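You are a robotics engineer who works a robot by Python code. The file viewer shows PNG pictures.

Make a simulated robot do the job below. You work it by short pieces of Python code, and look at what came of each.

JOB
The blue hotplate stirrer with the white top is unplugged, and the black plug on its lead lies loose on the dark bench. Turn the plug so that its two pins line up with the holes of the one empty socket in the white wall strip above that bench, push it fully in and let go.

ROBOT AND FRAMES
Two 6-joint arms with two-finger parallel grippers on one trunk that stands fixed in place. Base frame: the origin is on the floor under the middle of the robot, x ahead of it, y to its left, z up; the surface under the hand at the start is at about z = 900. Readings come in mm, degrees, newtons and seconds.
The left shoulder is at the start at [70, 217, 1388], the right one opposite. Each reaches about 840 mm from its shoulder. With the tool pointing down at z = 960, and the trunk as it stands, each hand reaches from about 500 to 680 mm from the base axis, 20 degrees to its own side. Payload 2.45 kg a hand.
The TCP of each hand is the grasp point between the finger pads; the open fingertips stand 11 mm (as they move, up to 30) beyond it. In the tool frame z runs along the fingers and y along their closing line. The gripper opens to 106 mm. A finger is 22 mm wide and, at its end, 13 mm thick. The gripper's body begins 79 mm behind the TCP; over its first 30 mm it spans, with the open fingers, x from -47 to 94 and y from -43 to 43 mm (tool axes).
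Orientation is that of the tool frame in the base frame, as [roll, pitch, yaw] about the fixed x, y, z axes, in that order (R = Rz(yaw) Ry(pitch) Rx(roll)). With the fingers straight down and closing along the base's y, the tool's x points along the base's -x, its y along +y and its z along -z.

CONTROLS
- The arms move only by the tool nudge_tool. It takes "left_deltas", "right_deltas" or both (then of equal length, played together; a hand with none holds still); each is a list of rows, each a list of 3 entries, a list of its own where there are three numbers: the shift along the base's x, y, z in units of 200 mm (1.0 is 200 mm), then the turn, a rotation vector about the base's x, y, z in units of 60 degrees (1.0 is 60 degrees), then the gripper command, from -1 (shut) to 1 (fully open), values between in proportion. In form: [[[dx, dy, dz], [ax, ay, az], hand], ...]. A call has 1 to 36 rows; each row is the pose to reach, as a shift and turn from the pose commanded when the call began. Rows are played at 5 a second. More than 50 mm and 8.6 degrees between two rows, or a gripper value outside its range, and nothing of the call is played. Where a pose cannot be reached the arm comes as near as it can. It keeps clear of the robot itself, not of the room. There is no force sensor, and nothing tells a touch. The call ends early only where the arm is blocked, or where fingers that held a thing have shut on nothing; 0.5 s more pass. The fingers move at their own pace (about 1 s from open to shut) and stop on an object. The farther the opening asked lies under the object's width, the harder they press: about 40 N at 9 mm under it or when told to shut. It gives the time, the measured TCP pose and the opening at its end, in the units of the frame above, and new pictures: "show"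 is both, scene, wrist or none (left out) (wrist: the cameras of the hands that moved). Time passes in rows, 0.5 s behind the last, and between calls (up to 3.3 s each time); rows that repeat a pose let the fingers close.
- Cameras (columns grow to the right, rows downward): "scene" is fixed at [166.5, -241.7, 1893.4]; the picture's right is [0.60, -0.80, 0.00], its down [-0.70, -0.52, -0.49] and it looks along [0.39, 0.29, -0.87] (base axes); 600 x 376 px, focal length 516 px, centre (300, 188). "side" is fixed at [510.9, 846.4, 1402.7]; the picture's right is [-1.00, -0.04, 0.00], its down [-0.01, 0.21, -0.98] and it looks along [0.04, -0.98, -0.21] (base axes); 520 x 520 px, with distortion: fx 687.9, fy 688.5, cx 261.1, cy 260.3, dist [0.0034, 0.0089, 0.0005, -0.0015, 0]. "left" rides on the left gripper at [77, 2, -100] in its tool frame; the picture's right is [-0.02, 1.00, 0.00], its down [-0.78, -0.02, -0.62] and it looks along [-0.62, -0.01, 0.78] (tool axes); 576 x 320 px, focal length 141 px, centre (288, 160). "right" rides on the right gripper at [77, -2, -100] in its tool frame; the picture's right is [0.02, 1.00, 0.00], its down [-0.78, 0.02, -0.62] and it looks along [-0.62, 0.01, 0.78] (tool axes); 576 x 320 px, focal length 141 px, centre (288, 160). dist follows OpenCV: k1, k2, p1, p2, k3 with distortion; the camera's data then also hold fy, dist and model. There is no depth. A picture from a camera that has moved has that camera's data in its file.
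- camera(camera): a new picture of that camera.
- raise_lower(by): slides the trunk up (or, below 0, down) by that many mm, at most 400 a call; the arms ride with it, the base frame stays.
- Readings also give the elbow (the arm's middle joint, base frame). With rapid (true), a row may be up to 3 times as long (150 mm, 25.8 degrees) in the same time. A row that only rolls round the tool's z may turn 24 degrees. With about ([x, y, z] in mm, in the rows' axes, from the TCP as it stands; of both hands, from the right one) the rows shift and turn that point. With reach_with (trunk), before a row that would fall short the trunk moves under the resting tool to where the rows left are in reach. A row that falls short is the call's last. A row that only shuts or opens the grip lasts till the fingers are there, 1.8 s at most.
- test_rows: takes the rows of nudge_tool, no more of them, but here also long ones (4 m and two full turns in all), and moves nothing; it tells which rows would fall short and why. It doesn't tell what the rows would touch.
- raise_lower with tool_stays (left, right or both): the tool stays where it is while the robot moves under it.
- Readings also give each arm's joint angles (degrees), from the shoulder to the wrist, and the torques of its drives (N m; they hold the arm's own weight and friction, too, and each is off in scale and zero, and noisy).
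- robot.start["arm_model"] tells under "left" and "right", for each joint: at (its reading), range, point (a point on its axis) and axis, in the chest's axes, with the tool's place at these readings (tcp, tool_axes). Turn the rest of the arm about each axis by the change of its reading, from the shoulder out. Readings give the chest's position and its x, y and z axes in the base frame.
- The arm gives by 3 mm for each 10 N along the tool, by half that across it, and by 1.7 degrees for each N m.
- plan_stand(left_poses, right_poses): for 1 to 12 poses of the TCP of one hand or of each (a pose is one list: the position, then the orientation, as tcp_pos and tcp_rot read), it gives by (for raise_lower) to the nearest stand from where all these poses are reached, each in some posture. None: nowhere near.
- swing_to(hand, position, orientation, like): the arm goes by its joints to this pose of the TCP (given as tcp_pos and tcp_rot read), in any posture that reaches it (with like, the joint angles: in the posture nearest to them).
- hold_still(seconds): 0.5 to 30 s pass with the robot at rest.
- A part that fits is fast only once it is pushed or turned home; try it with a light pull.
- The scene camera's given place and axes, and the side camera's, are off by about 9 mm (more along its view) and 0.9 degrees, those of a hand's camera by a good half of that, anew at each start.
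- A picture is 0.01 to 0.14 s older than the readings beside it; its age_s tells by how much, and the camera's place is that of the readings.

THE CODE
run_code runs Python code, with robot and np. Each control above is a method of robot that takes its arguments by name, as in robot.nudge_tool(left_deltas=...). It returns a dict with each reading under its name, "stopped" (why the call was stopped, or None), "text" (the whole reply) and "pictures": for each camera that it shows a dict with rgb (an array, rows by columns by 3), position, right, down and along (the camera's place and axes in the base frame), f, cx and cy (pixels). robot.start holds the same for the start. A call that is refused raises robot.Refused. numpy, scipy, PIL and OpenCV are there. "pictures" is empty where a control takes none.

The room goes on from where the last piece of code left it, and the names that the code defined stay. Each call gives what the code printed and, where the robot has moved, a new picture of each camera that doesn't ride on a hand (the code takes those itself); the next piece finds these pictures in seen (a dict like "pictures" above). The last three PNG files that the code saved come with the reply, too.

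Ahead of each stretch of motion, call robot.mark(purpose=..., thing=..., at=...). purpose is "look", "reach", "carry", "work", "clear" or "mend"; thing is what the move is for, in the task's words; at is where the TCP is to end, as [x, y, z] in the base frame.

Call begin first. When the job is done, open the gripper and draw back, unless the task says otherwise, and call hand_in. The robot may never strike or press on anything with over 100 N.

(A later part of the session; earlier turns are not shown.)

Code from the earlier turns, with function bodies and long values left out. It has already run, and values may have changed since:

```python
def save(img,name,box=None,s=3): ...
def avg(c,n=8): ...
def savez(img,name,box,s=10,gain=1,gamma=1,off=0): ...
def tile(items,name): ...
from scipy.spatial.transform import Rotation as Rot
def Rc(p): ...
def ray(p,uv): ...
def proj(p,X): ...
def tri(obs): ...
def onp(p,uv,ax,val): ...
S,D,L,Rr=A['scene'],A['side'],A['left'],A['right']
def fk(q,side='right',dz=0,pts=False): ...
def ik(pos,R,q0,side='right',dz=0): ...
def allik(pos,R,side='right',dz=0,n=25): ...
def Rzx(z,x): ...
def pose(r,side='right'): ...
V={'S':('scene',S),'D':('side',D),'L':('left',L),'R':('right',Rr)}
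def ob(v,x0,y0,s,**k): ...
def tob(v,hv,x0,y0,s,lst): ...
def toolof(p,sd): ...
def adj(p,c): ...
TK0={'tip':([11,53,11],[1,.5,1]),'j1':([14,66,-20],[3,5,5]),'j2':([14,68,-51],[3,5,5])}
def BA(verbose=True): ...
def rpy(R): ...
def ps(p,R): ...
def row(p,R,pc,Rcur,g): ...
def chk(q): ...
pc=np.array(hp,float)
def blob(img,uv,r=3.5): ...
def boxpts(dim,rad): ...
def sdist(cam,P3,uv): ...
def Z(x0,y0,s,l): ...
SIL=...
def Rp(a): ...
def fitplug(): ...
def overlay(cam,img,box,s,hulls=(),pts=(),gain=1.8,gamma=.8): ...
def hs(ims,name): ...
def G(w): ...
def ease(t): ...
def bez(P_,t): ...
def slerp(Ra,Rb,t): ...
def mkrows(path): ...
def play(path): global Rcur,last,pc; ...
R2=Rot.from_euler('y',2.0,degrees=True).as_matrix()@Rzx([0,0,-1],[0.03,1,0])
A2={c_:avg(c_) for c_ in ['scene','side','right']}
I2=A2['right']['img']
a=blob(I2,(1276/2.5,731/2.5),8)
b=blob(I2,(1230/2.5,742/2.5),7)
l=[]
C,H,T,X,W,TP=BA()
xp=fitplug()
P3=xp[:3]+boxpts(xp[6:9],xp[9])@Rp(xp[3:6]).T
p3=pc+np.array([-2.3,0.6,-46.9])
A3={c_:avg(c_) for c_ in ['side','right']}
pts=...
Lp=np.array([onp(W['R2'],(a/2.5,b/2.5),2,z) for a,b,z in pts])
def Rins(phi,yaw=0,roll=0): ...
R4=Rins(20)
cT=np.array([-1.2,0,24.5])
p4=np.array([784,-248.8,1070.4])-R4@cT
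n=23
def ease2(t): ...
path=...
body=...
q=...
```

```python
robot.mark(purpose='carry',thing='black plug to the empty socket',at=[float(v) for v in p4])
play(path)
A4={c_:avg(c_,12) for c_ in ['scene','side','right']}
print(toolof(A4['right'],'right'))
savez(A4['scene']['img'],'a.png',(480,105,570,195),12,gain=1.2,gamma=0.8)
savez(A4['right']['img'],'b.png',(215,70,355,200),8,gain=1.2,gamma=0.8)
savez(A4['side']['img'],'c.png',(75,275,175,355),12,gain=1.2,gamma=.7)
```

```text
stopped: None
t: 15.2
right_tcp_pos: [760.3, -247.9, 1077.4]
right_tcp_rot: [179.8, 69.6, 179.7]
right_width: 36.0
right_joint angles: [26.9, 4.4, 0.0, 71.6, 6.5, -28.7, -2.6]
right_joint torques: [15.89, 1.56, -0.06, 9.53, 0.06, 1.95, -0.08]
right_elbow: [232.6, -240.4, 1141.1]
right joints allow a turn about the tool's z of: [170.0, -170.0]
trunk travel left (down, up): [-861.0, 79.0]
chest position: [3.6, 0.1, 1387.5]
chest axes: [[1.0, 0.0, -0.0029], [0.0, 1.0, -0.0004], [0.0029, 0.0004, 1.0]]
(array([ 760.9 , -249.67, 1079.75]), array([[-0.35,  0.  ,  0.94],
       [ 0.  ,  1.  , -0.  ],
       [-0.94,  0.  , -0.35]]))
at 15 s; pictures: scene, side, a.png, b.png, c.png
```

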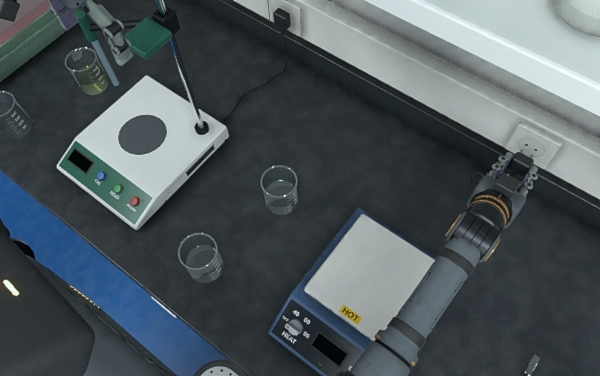

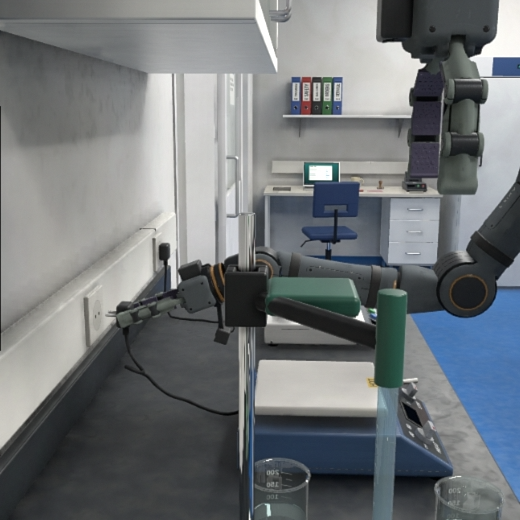

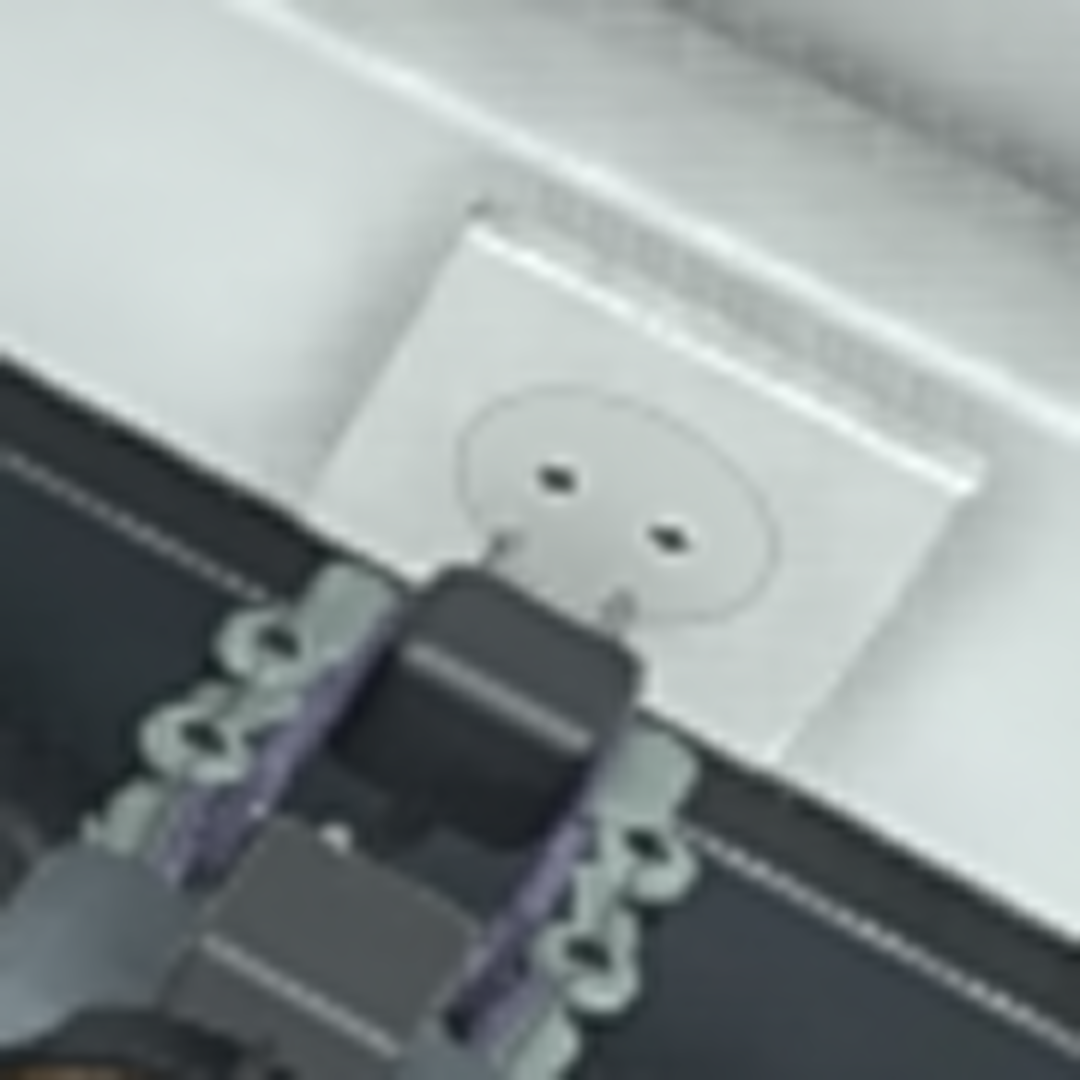

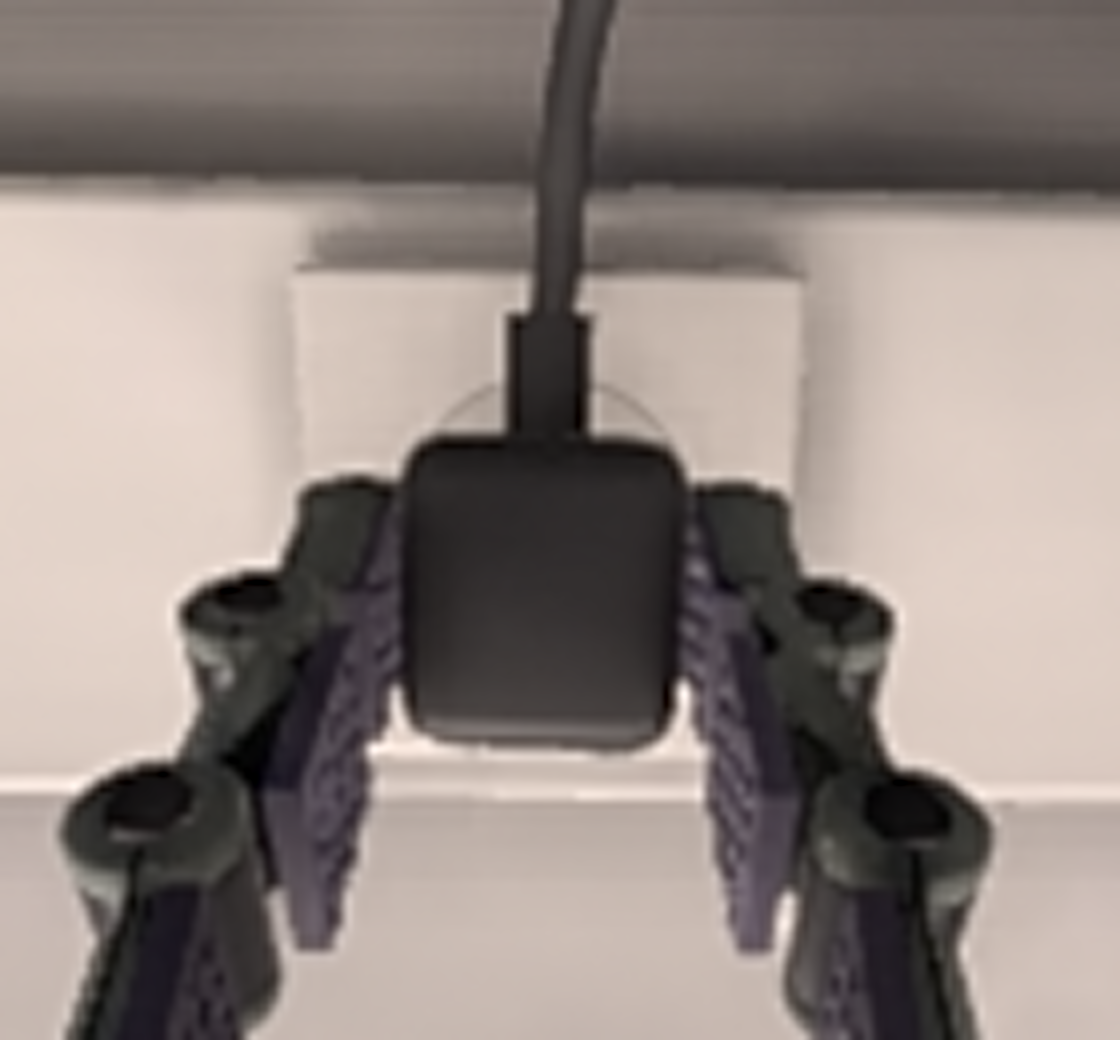

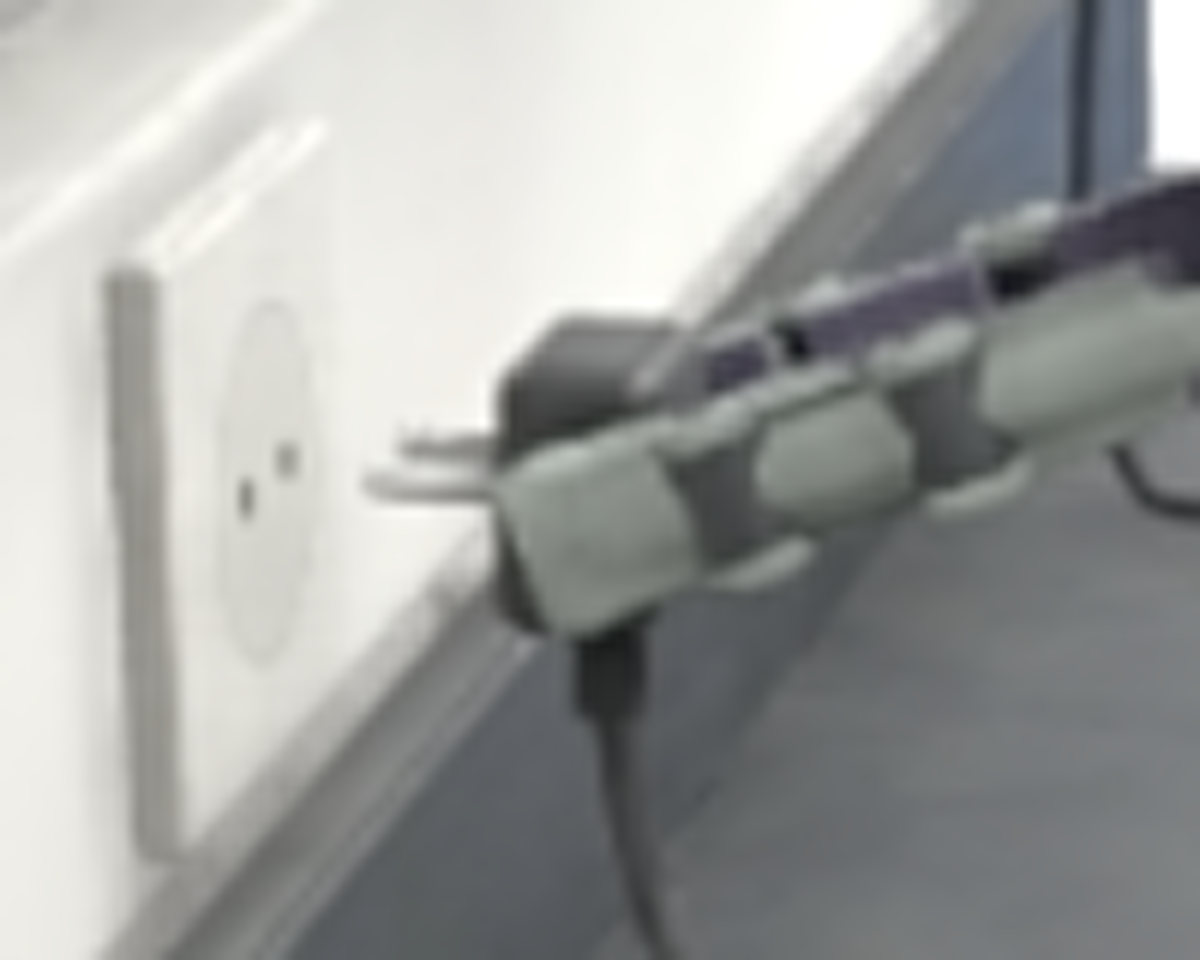

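```python
g=A4['side']['img'].mean(2); g0=D['img'].mean(2)
k_=np.median(g[270:300,108:118]/g0[270:300,108:118]); print(k_)
print('cols',np.arange(103,118))
for y in range(307,320): print(y,(g[y,103:118]-k_*g0[y,103:118]).round(0).astype(int))
print([blob(A4['side']['img'],uv,2.3) for uv in [(95.6,316.6),(99,313.3)]])
hl,_=tri([(W['S'],(526.48,144.99)),(W['D'],(95.6,316.59))]); hr,_=tri([(W['S'],(535.83,149.94)),(W['D'],(98.96,313.33))]); print(hl,hr)
tl,e1=tri([(W['S'],Z(480,105,12,(515,533))),(W['D'],Z(75,275,12,(362,480)))]); tr,e2=tri([(W['S'],Z(480,105,12,(627,594))),(W['D'],Z(75,275,12,(401,441)))]); print(tl-hl,tr-hr,e1,e2)
print('x-axis slope in side',proj(W['D'],hl+[-20,0,0])-proj(W['D'],hl),'z',proj(W['D'],hl+[-35,0,-20])-proj(W['D'],hl+[-35,0,0]))
tile([(np.clip(A4['side']['img']-90,0,255),(90,300,130,330),22,2,1),(np.clip(A4['scene']['img']-70,0,255),(512,138,542,168),22,2,1)],'a.png')
W4=adj(A4['right'],C['right'])
for uv in [(296,266),(804,275)]: print('plate corner',onp(W4,Z(215,70,8,uv),0,831))
for uv in [(502,386),(590,387),(441,428),(665,438)]: print('circle',onp(W4,Z(215,70,8,uv),0,830))
for uv in [(507,315),(591,317)]: print('relief',onp(W4,Z(215,70,8,uv),0,781))
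for uv in [(404,480),(686,485),(402,690),(676,695)]: print('plug',onp(W4,Z(215,70,8,uv),0,777))
```

```text
0.97801435
cols [103 104 105 106 107 108 109 110 111 112 113 114 115 116 117]
307 [  -1    1   -1   -2   -2   -2   -2   -1   -3   -2   -2    2    2  -80 -151]
308 [  -2    0   -1   -2   -3   -2   -3   -2   -2   -2   -1    2   -4  -97 -161]
309 [  -2   -1   -1   -2   -3   -3    0   -3   -1    0    1    3   -2  -97 -163]
310 [  -3   -1   -1   -1   -3  -19  -10  -21   -9   -5   -6   -4   -6  -98 -162]
311 [  -4   -2   -2   -2  -10  -37  -52  -61  -46  -55  -73  -83  -95 -137 -167]
312 [  -7   -3   -3   -3  -17  -64  -97 -100 -100 -104 -109 -113 -121 -149 -165]
313 [ -10   -5  -10   -6  -13  -36  -58  -59  -68  -78  -85  -95 -114 -147 -145]
314 [  -9   -7  -32  -42  -43  -36  -29  -23  -28  -40  -54  -72  -99 -120 -102]
315 [ -11  -11  -51  -65  -65  -64  -63  -65  -69  -78  -87  -93 -100  -89  -61]
316 [ -12   -9  -24  -50  -64  -77  -82  -88  -96 -101 -106 -112 -111  -84  -39]
317 [-15 -10  -6  -7  -4  -4  -3  -7 -13 -14 -16 -22 -35 -64 -37]
318 [-16 -12  -8  -5  -3  -3  -2  -3  -5  -6  -6  -1 -10 -73 -51]
319 [-15 -10  -9  -7  -5  -6  -5  -5  -6  -6  -7   1  -4 -75 -73]
[array([ 95.6 , 316.65]), array([ 98.96, 313.41])]
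[ 830.04 -238.92 1070.59] [ 829.77 -257.8  1070.78]
[-16.15   0.94   3.43] [-16.27   1.     3.42] [array([-0.1,  0.1]), array([-0.1, -0.1])] [array([-0.1,  0.1]), array([-0.1, -0.1])]
x-axis slope in side [11.98  0.18] z [ 0.48 11.61]
plate corner [ 831.   -289.88 1031.09]
plate corner [ 831.   -209.65 1031.13]
circle [ 830.   -257.56 1048.7 ]
circle [ 830.   -243.32 1048.65]
circle [ 830.   -267.57 1055.44]
circle [ 830.   -230.87 1056.5 ]
relief [ 781.   -254.16 1039.5 ]
relief [ 781.   -244.25 1039.57]
plug [ 777.   -266.36 1058.41]
plug [ 777.   -232.58 1058.53]
plug [ 777.   -267.49 1084.57]
plug [ 777.   -232.73 1084.83]
at 15 s; pictures: a.png
```

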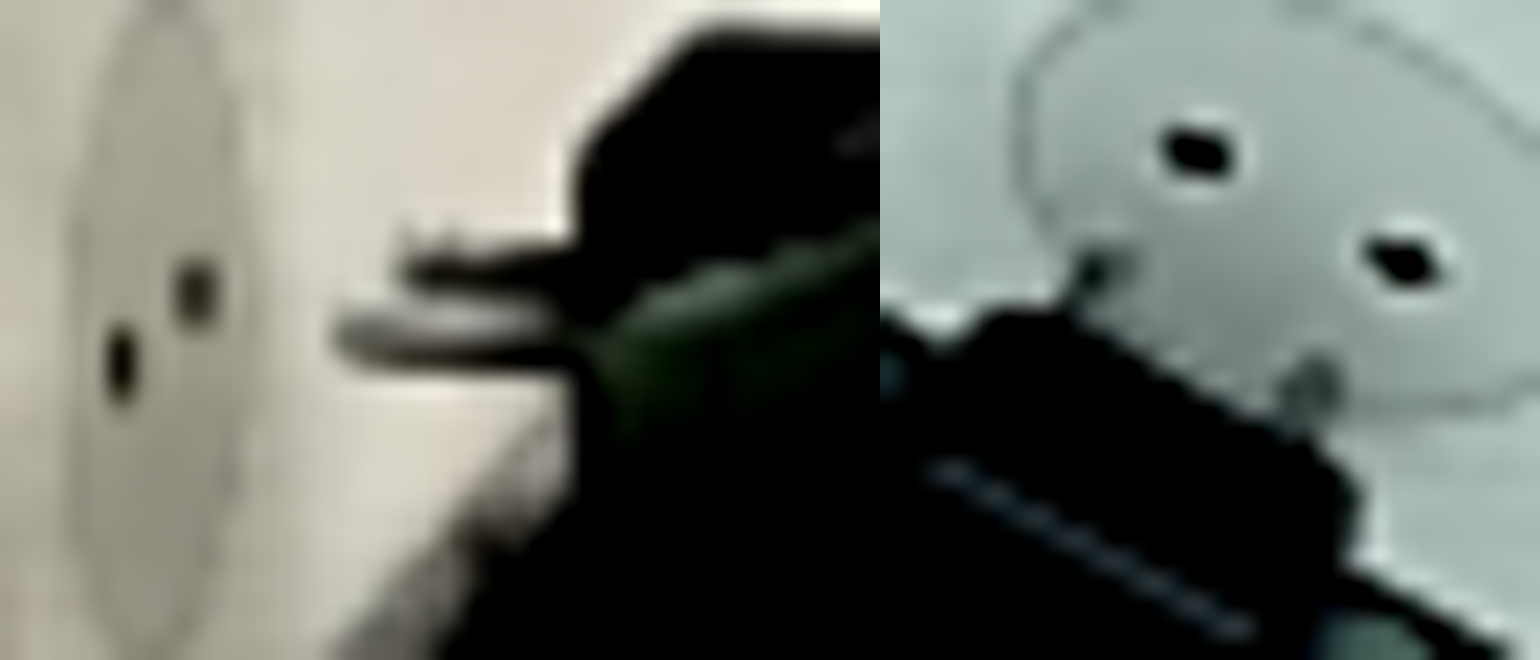

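```python
print('cols',np.arange(113,132))
for y in range(303,337): print(y,g[y,113:132].round(0).astype(int))
Is=A4['scene']['img']
p_,R_=toolof(A4['right'],'right')
for k,uvs in [('j1',[(278,641),(643,843)]),('j2',[(203,738),(588,953)])]:
    zt=(np.array([760.6,-249,1079])+R_@[-12.7,0,-1.5 if k=='j1' else -33.4])[2]
    Q=[onp(W['S'],blob(Is,Z(480,105,12,uv),2.2),2,zt) for uv in uvs]; print(k,Q,np.mean(Q,0))
print('holes mid',(hl+hr)/2)
# ring of the socket and plug's sides in the hand picture
gi=A4['right']['img'].mean(2)
from scipy.ndimage import map_coordinates
def samp(gi,uv): return map_coordinates(gi,[uv[:,1]-.5,uv[:,0]-.5],order=3)
best=[]
an=np.radians(np.r_[np.arange(24,48,2),-np.arange(24,48,2)])
for yc in np.arange(-252,-246,.1):
    for rad in np.arange(21,26,.1):
        Pq=np.c_[np.full(len(an),830),yc+rad*np.sin(an),1071-rad*np.cos(an)]
        f_=lambda dr: samp(gi[100:140,250:320],proj(W4,np.c_[np.full(len(an),830),yc+(rad+dr)*np.sin(an),1071-(rad+dr)*np.cos(an)])-[250,100])
        best.append(((f_(0)-np.minimum(f_(1.3),f_(-1.3))).mean(),yc,rad))
print(min(best))
for y in [110,112,115,118,121,123,126,127,128,158,159,160]:
    rowv=gi[y,258:310]; c0=25; lo=rowv[c0-3:c0+3].min(); th=95
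    i=c0
    while rowv[i]<th and i>0:i-=1
    j=c0
    while rowv[j]<th and j<51:j+=1
    a=258.5+i+(rowv[i]-th)/(rowv[i]-rowv[i+1]); b=258.5+j-(rowv[j]-th)/(rowv[j]-rowv[j-1])
    print(y,round(a,2),round(b,2),onp(W4,((a+b)/2,y+.5),0,781 if y<124 else 777))
```

```text
cols [113 114 115 116 117 118 119 120 121 122 123 124 125 126 127 128 129 130 131]
303 [194 194 194 196 200 194 147  95  78  79  81  83  84  85  86  84  79  87  97]
304 [194 194 195 199 191 148  95  76  76  79  81  83  85  86  85  82  88  99  89]
305 [194 195 197 191 140  95  66  60  63  66  68  71  74  75  75  88  98  92  74]
306 [195 197 196 154  79  57  49  49  51  52  53  54  55  57  71 102  99  76  63]
307 [195 198 198 117  47  37  38  40  41  41  41  41  41  44  64  80  72  61  56]
308 [196 198 192 100  38  32  35  35  34  33  32  31  31  32  43  48  44  51  54]
309 [197 200 194 101  36  30  31  31  29  28  26  24  24  28  35  47  60  74  68]
310 [191 192 191 101  37  30  29  28  25  22  22  30  43  66  80  96 105 114 103]
311 [124 113 104  61  32  29  27  34  40  48  56  81 106 112 107 107  97  95  90]
312 [ 88  85  77  49  31  35  58  87 109 128 128 117 113 110 101  91  69  68  74]
313 [113 103  84  50  50  77 117 132 132 130 121 108  97  91  87  87  78  52  44]
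314 [144 125  98  76  89 111 121 119 112 106  99  92  88  86  87  90  88  56  32]
315 [111 104  95 100 105 107 102  98  94  88  90  88  89  91  90  89  87  71  40]
316 [ 91  84  78  87 105 104  98  93  90  87  90  91  90  90  88  87  86  85  62]
317 [180 169 138  83  94  99  96  93  91  86  89  90  89  88  86  85  84  84  73]
318 [186 176 146  72  75  95  91  90  89  86  88  88  87  86  85  83  82  79  75]
319 [176 156 145  70  58  93  88  86  86  83  83  83  82  84  82  80  77  73  72]
320 [157 162 151  72  39  87  87  84  82  77  75  78  77  79  78  74  69  65  62]
321 [155 161 143  68  28  60  82  82  79  74  74  75  74  75  73  70  65  63  62]
322 [141 143 118  56  25  40  75  80  78  77  76  74  72  72  71  70  68  66  67]
323 [122 118  84  44  26  33  64  77  78  80  79  77  76  75  75  75  74  71  66]
324 [107  84  64  41  27  27  47  74  78  82  81  82  81  79  77  72  64  57  50]
325 [80 67 64 46 28 24 36 67 77 81 83 83 82 73 59 45 36 46 49]
326 [67 67 68 59 37 23 26 53 73 77 78 76 65 45 29 21 31 48 50]
327 [66 70 73 79 68 44 31 39 61 59 55 46 28 15 15 25 44 51 51]
328 [70 74 78 84 75 86 74 57 56 40 21 16 10 10 12 24 47 52 50]
329 [75 78 80 76 76 89 66 56 57 45 17 11 12 12 13 23 47 50 50]
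330 [78 81 78 77 78 67 57 56 56 44 18 14 14 15 14 22 47 50 50]
331 [82 78 75 78 67 56 55 57 57 43 19 15 16 16 16 23 46 48 48]
332 [83 72 77 70 56 55 56 56 57 43 20 16 16 17 18 27 46 48 48]
333 [72 76 73 58 53 55 56 56 56 43 21 17 17 18 21 31 46 47 49]
334 [77 76 60 54 55 55 55 55 55 48 31 21 18 19 25 36 48 49 50]
335 [77 62 53 54 55 55 55 54 55 54 49 34 20 24 33 43 49 50 50]
336 [64 53 53 54 54 55 54 54 54 55 54 42 23 24 35 45 50 49 48]
j1 [array([ 761.66, -218.11, 1091.43]), array([ 761.15, -278.08, 1091.43])] [ 761.4  -248.1  1091.43]
j2 [array([ 731.52, -217.26, 1102.49]), array([ 731.29, -278.81, 1102.49])] [ 731.4  -248.04 1102.49]
holes mid [ 829.91 -248.36 1070.69]
(np.float32(-13.690064), np.float64(-249.70000000000013), np.float64(23.600000000000037))
110 278.12 289.31 [ 781.   -249.12 1040.42]
112 278.11 289.07 [ 781.   -249.23 1042.22]
115 278.1 289.08 [ 781.   -249.21 1044.94]
118 277.81 289.38 [ 781.   -249.19 1047.69]
121 277.8 289.05 [ 781.   -249.34 1050.48]
123 277.71 289.0 [ 781.   -249.4  1052.36]
126 266.21 299.42 [ 777.   -249.82 1054.91]
127 265.66 300.1 [ 777.   -249.76 1055.83]
128 265.33 300.66 [ 777.   -249.64 1056.77]
158 265.58 299.6 [ 777.   -249.93 1086.76]
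159 265.99 299.16 [ 777.   -249.94 1087.83]
160 266.37 298.78 [ 777.   -249.93 1088.9 ]
at 15 s; pictures: none, as the robot has not moved
```

```python
off=np.array([52.7,0,-6.0]); tipT=R4.T@off
tipc=pc+off     # in commanded terms
R5=Rins(22.6); tip5=tipc+[13.5,-0.3,-2.65]
n=4
path=[]
for i in range(1,n+1):
    t=ease(i/n); R=slerp(R4,R5,t); path.append((tipc+(tip5-tipc)*t-R@tipT,R,-1))
robot.mark(purpose='carry',thing='black plug, pins lined up with the socket holes',at=[float(v) for v in path[-1][0]])
play(path)
A5={c_:avg(c_,12) for c_ in ['scene','side','right']}
print(pc,toolof(A5['right'],'right'))
def show(Ax):
    savez(Ax['scene']['img'],'a.png',(495,110,565,180),14,gain=1.2,gamma=0.8)
    savez(Ax['right']['img'],'b.png',(215,70,355,200),8,gain=1.2,gamma=0.8)
    savez(Ax['side']['img'],'c.png',(80,285,145,350),16,gain=1.2,gamma=.8)
show(A5)
g=A5['side']['img'].mean(2)
print('cols',np.arange(93,111))
for y in range(308,322): print(y,g[y,93:111].round(0).astype(int))
```

```text
stopped: None
t: 16.3
right_tcp_pos: [775.3, -249.0, 1076.9]
right_tcp_rot: [-180.0, 67.2, 180.0]
right_width: 36.0
right_joint angles: [31.0, 4.1, 0.0, 66.9, 6.5, -30.7, -3.1]
right_joint torques: [16.9, 1.49, -0.01, 9.53, 0.05, 1.89, -0.04]
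right_elbow: [246.4, -238.1, 1148.9]
right joints allow a turn about the tool's z of: [170.0, -170.0]
trunk travel left (down, up): [-861.0, 79.0]
chest position: [3.8, 0.4, 1387.5]
chest axes: [[1.0, 0.0, -0.003], [0.0, 1.0, -0.0006], [0.003, 0.0006, 1.0]]
[ 774.39 -249.1  1077.39] (array([ 773.95, -249.62, 1078.55]), array([[-0.39,  0.  ,  0.92],
       [-0.  ,  1.  , -0.  ],
       [-0.92, -0.  , -0.39]]))
cols [ 93  94  95  96  97  98  99 100 101 102 103 104 105 106 107 108 109 110]
308 [160 161 161 160 158 160 161 163 164 173 182 187 190 191 134  56  33  36]
309 [157 160 160 158 158 157 159 161 161 173 181 186 189 189 120  45  29  32]
310 [152 158 158 156 156 156 158 161 161 175 183 187 189 192 122  43  27  29]
311 [152 158 156 154 154 146 149 160 159 172 183 187 189 191 122  44  26  28]
312 [155 158 155 154 148 112 111 127 119 121 130 135 137 135  88  35  24  28]
313 [158 159 155 154 147 101  77  75  67  66  66  71  76  77  55  28  32  62]
314 [160 158 144 151 152 125 120 114  96  92  86  77  73  68  50  42  67 109]
315 [158 150  99 139 173 193 216 227 221 215 197 169 144 114  80  75  97 118]
316 [158 146  82 116 104 106 117 122 124 125 121 114 109 101  90  84  89  91]
317 [156 145  94 120 103  94  95  97  96  99 102 102 103 103  88  78  83  84]
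318 [154 148 127 138 130 123 124 125 126 135 144 151 153 153 116  75  80  82]
319 [147 147 141 138 131 130 132 133 145 156 168 176 178 181 135  66  76  81]
320 [144 145 140 134 130 129 132 131 147 155 166 174 177 182 136  54  68  81]
321 [142 144 138 132 130 130 130 129 146 154 165 172 174 180 142  53  42  79]
at 16 s; pictures: scene, side, a.png, b.png, c.png
```

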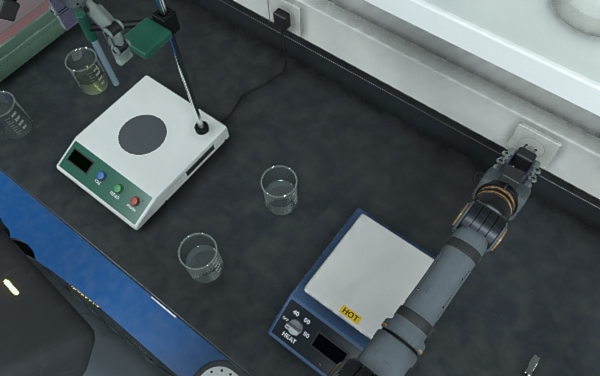

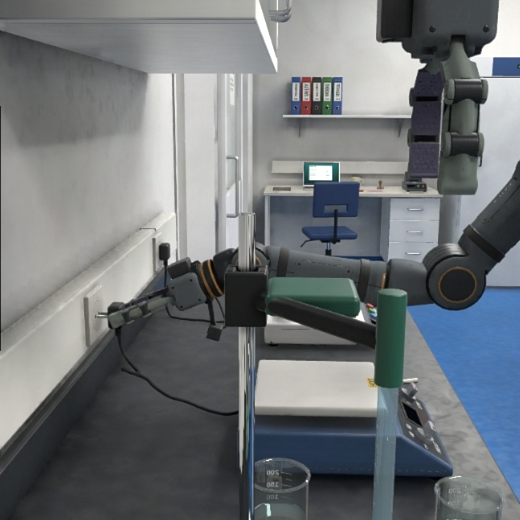

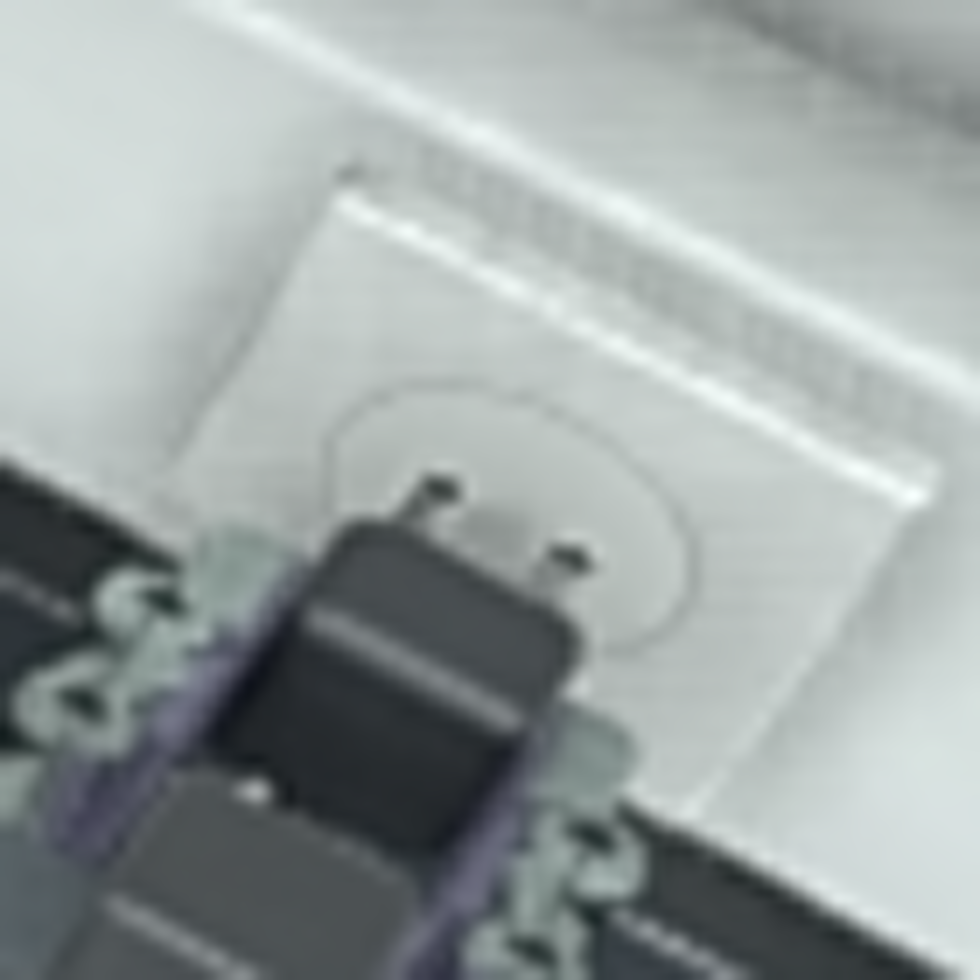

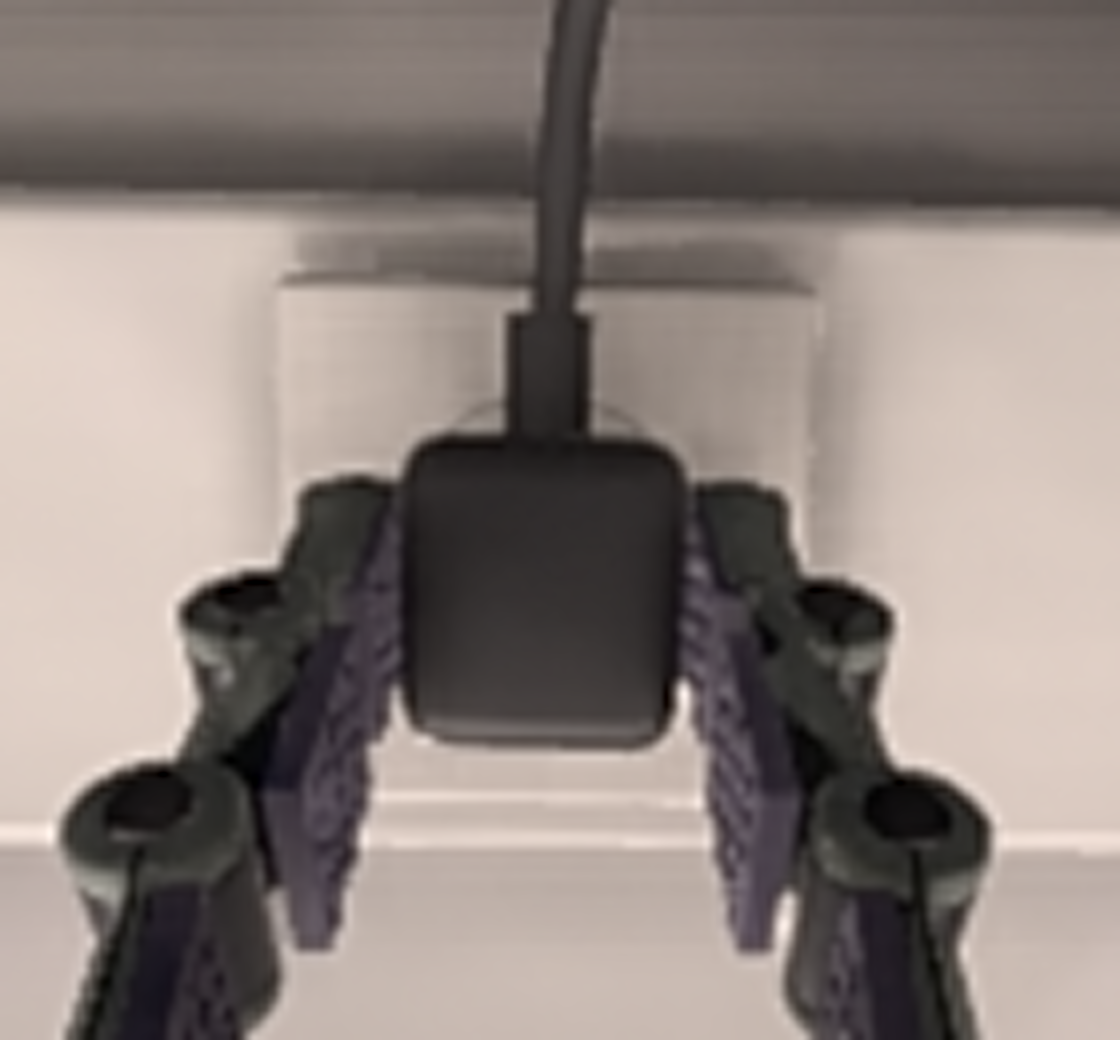

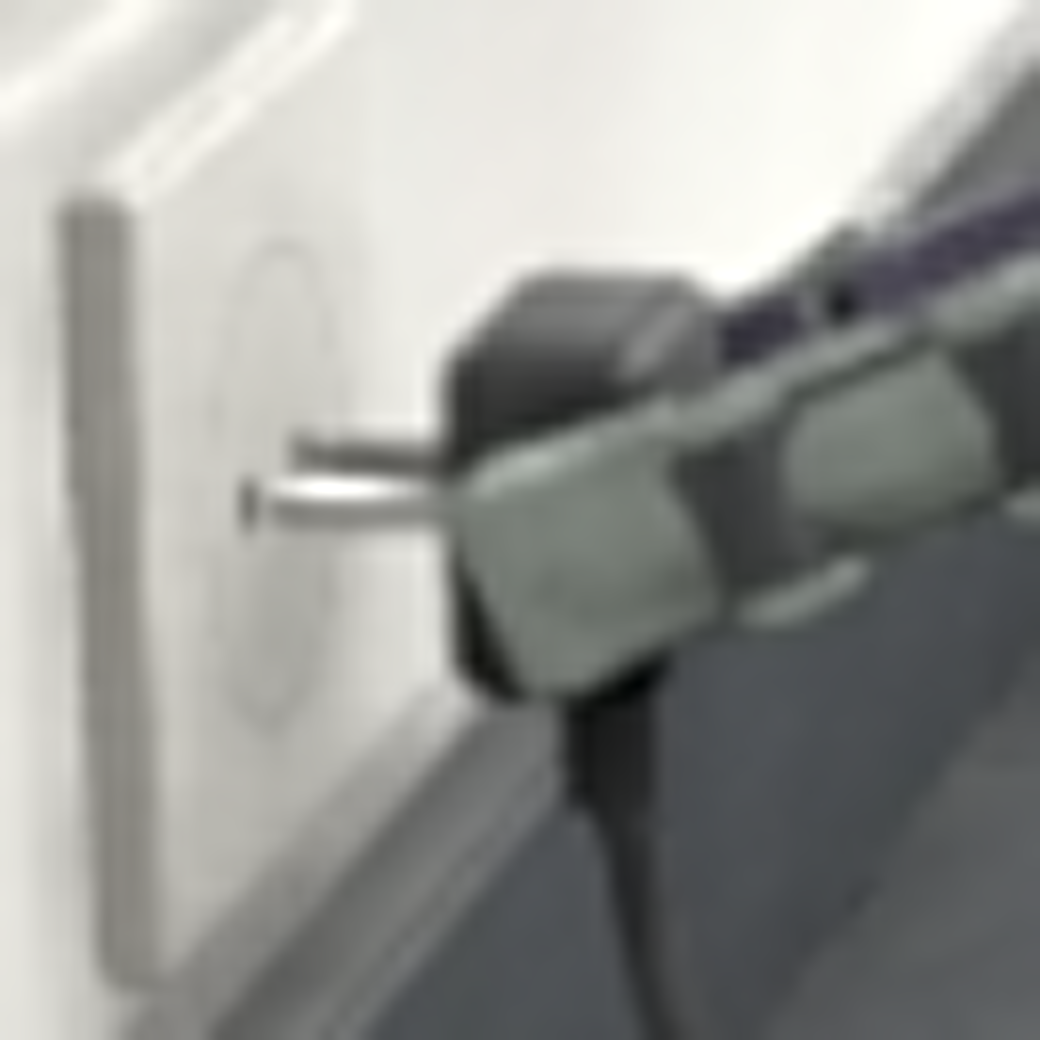

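```python
p5=pc.copy(); tq5=np.array(last['right_joint torques'])
robot.mark(purpose='work',thing='push the black plug fully into the socket',at=[float(v) for v in p5+[22,0,0]])
path=[(p5+[d,0,z],R5,-1) for d,z in [(2,0),(5,-.1),(8.5,-.1),(12.5,-.2),(16.5,-.3),(20.5,-.4),(24,-.6),(27,-.8),(28.5,-.9)]]
play(path)
A6={c_:avg(c_,12) for c_ in ['scene','side','right']}
print(pc,toolof(A6['right'],'right'))
show(A6)
g=A6['side']['img'].mean(2)
print('cols',np.arange(90,108))
for y in range(306,324): print(y,g[y,90:108].round(0).astype(int))
```

```text
stopped: None
t: 18.6
right_tcp_pos: [795.8, -249.8, 1076.9]
right_tcp_rot: [-179.0, 66.9, -179.1]
right_width: 36.0
right_joint angles: [37.4, 3.7, 0.0, 56.4, 6.6, -27.0, -4.4]
right_joint torques: [21.66, 1.01, -0.09, 9.07, 0.3, 2.94, 0.1]
right_elbow: [273.4, -234.9, 1170.4]
right joints allow a turn about the tool's z of: [170.0, -160.0]
trunk travel left (down, up): [-861.0, 79.0]
chest position: [-1.9, 0.1, 1387.3]
chest axes: [[1.0, -0.0002, 0.0013], [0.0002, 1.0, -0.0007], [-0.0013, 0.0007, 1.0]]
[ 802.89 -249.1  1076.49] (array([ 796.21, -249.83, 1077.54]), array([[-0.39,  0.  ,  0.92],
       [-0.01,  1.  , -0.01],
       [-0.92, -0.01, -0.39]]))
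cols [ 90  91  92  93  94  95  96  97  98  99 100 101 102 103 104 105 106 107]
306 [149 143 140 137 134 122  94  65  52  52  54  56  58  60  60  59  69  91]
307 [146 140 136 135 129  81  47  39  38  40  41  42  42  43  43  45  68  87]
308 [145 137 131 130 124  63  26  27  29  30  32  31  31  31  31  37  58  60]
309 [142 131 125 124 115  53  21  22  24  25  25  25  24  24  23  24  35  44]
310 [137 125 118 117 112  53  19  20  21  21  21  19  18  21  27  37  57  75]
311 [137 125 117 117 111  51  17  17  18  18  18  25  31  47  69  88  91  94]
312 [140 128 122 123 115  55  15  17  28  41  53  74  86  98  97  95  91  84]
313 [140 129 122 124 112  52  21  48  76 101 117 117 109 102  93  85  83  81]
314 [140 130 121 120 108  56  54  93 111 116 114 105  95  88  84  82  83  84]
315 [138 128 117 119 109  77  81  99  97  93  90  86  84  85  85  84  86  88]
316 [138 127 118 117 105  81  79  83  82  82  81  82  83  86  87  86  87  88]
317 [136 126 120 113  98  70  69  75  79  81  81  82  84  86  87  88  87  86]
318 [132 122 118 107  94  59  60  73  78  81  82  83  85  87  87  87  85  84]
319 [124 114 110  99  93  52  52  71  76  79  80  81  83  84  85  84  82  81]
320 [115 103 103  95  92  47  33  65  75  78  77  75  77  80  81  81  80  78]
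321 [111  95  93  90  91  46  18  55  73  77  76  71  75  79  79  80  79  76]
322 [112  91  81  82  88  47  10  34  70  74  75  73  76  78  76  78  77  75]
323 [112  91  79  80  87  48   9  20  58  72  78  80  80  79  80  79  79  79]
at 19 s; pictures: scene, side, a.png, b.png, c.png
```

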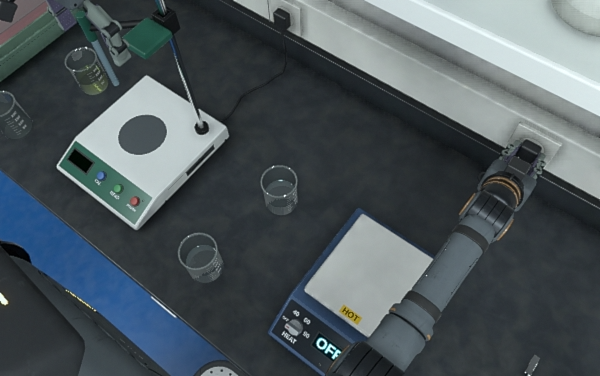

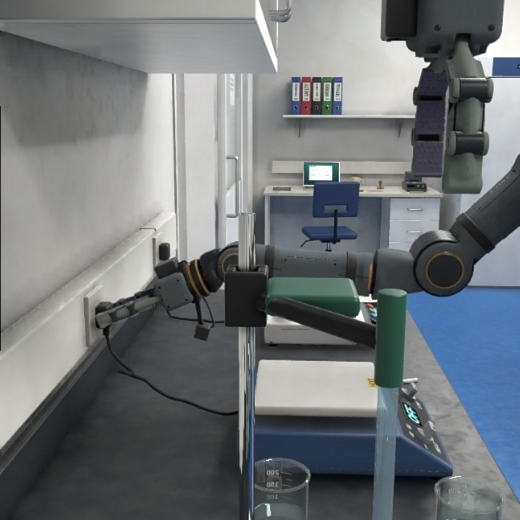

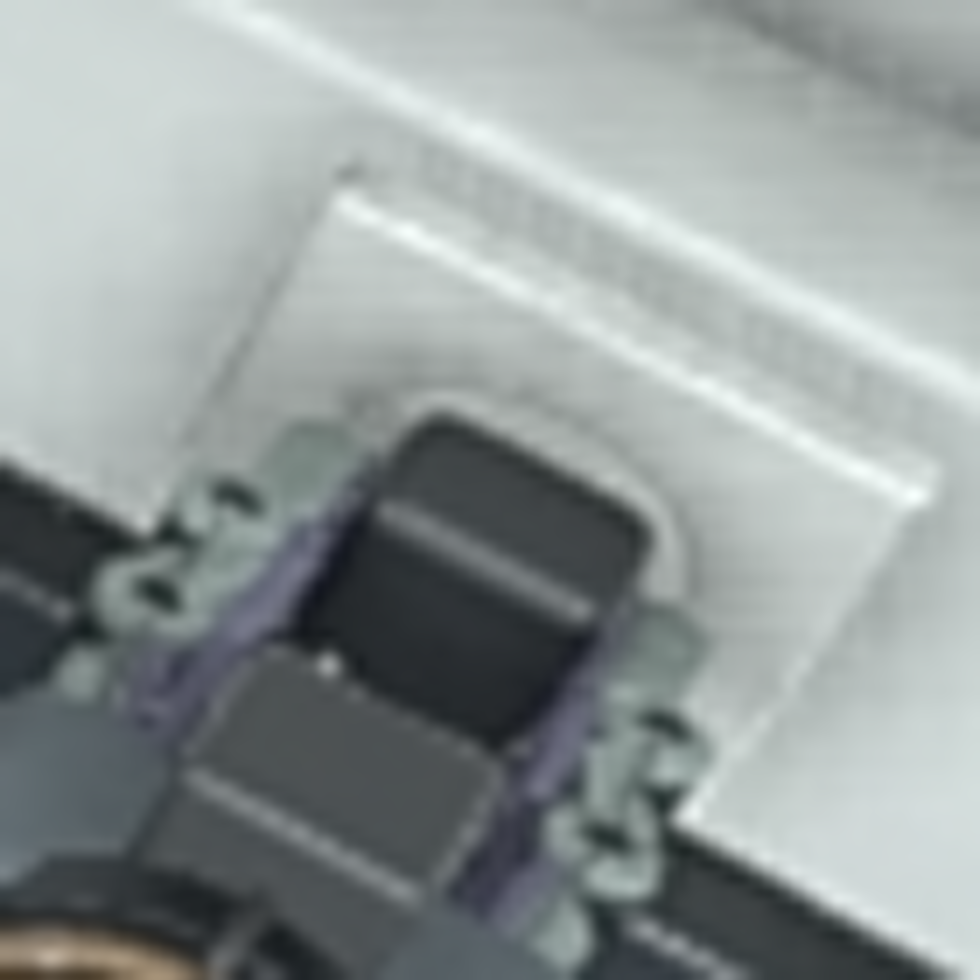

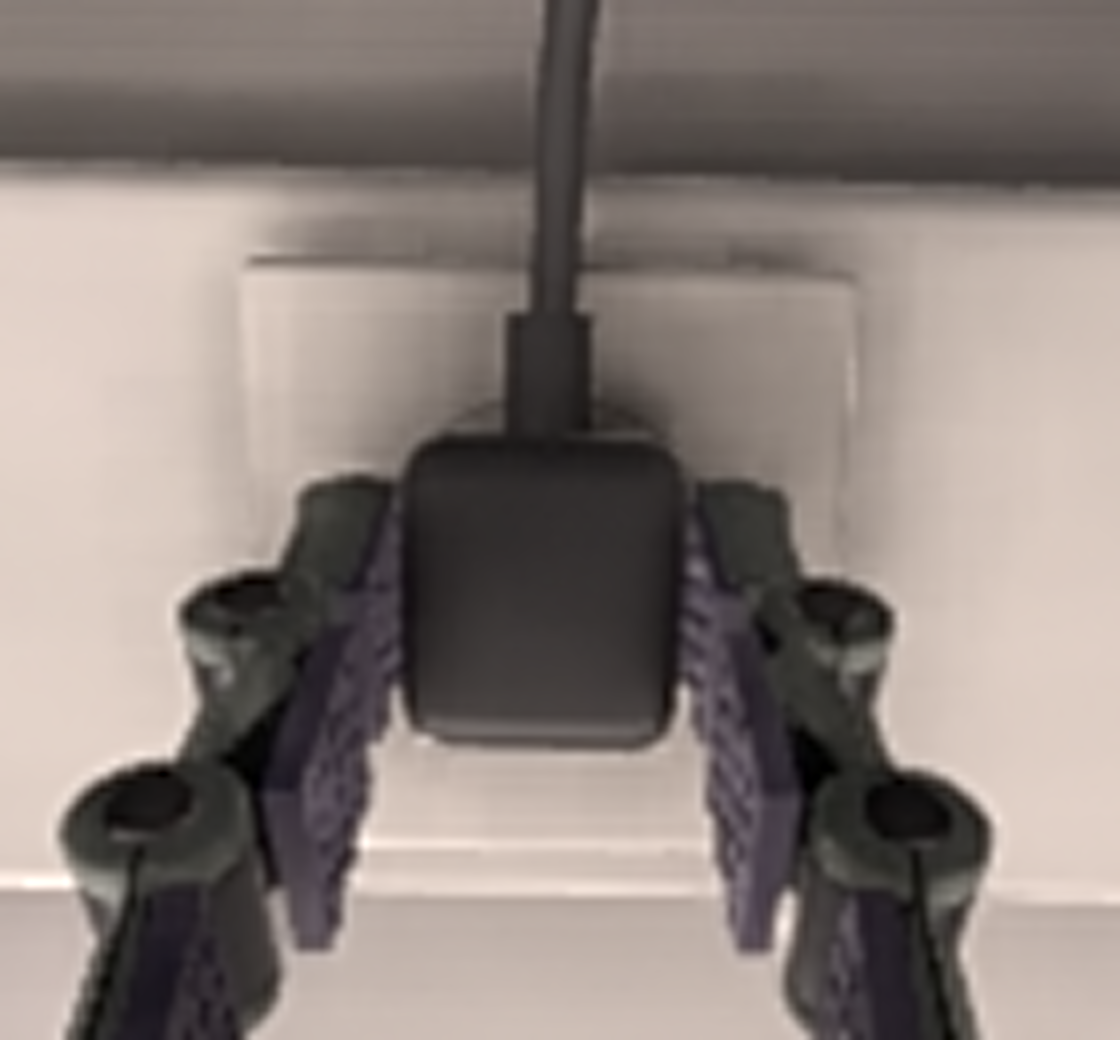

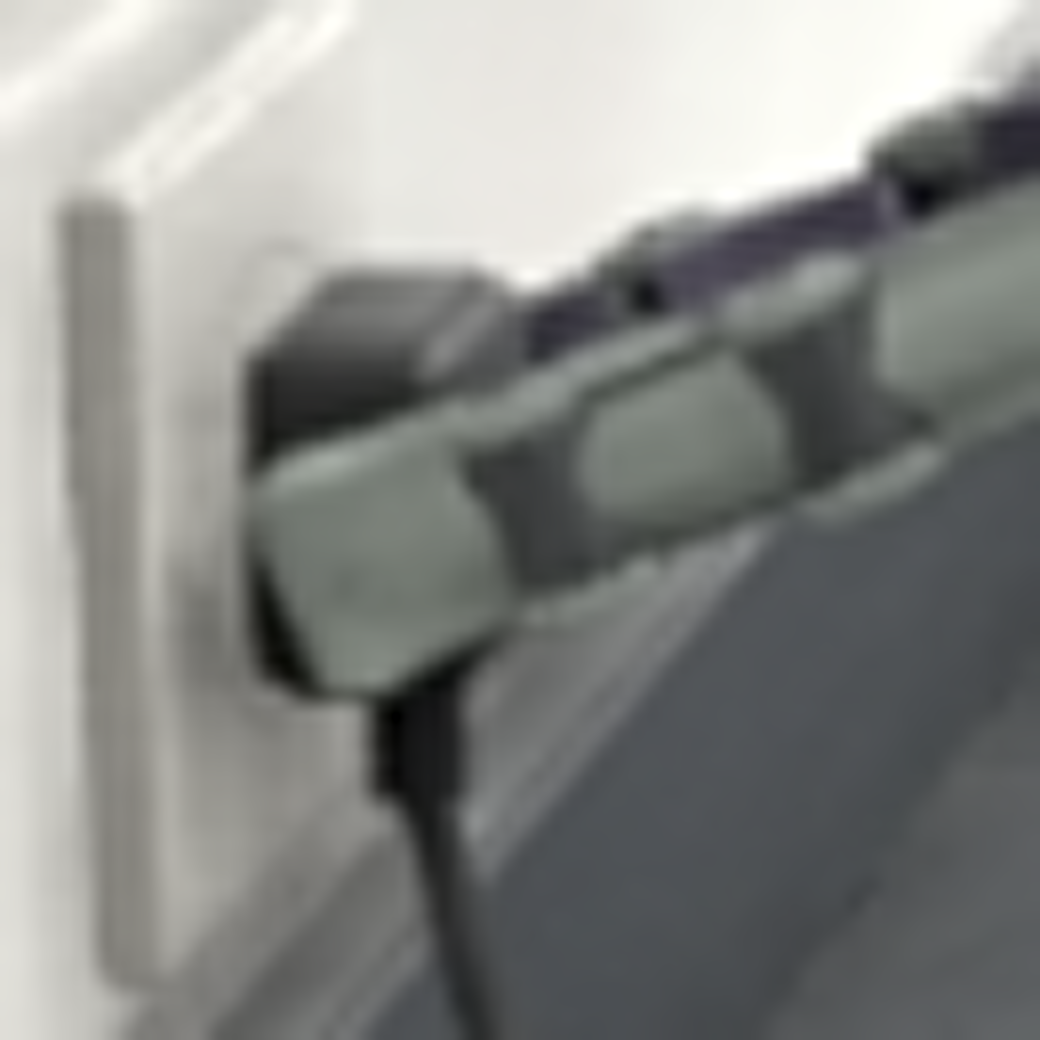

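```python
robot.mark(purpose='work',thing='press the black plug home',at=[float(v) for v in p5+[22,0,0]])
path=[(p5+[d,0,z],R5,-1) for d,z in [(30.5,-1.1),(32,-1.3),(33,-1.4)]]
play(path)
A7={c_:avg(c_,12) for c_ in ['scene','side','right']}
print(pc,toolof(A7['right'],'right'))
show(A7)
def edge(Ax):
    g=Ax['side']['img'].mean(2); o=[]
    for y in [308,309,310,311,321,322,323]:
        hi=g[y,92:94].mean(); lo=g[y,96:98].min(); o.append(94+np.clip((g[y,94:97]-lo)/(hi-lo),0,1).sum())
    return np.array(o)
print(edge(A6),edge(A7))
```

```text
stopped: None
t: 19.3
right_tcp_pos: [796.0, -249.7, 1077.1]
right_tcp_rot: [-179.0, 66.7, -179.3]
right_width: 36.0
right_joint angles: [38.0, 3.6, 0.0, 55.3, 6.3, -26.9, -4.1]
right_joint torques: [24.35, 0.6, -0.11, 10.7, 0.24, 3.74, 0.12]
right_elbow: [275.2, -235.3, 1173.6]
right joints allow a turn about the tool's z of: [180.0, -160.0]
trunk travel left (down, up): [-861.0, 79.0]
chest position: [-3.7, 1.6, 1386.9]
chest axes: [[1.0, -0.0001, 0.0029], [0.0002, 1.0, -0.0009], [-0.0029, 0.0009, 1.0]]
[ 807.39 -249.1  1075.99] (array([ 795.9 , -250.86, 1077.5 ]), array([[-0.4 ,  0.01,  0.92],
       [-0.  ,  1.  , -0.01],
       [-0.92, -0.01, -0.4 ]]))
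[95.29 95.22 95.29 95.27 95.36 95.51 95.54] [95.13 95.08 95.13 95.16 95.23 95.47 95.51]
at 19 s; pictures: scene, side, a.png, b.png, c.png
```

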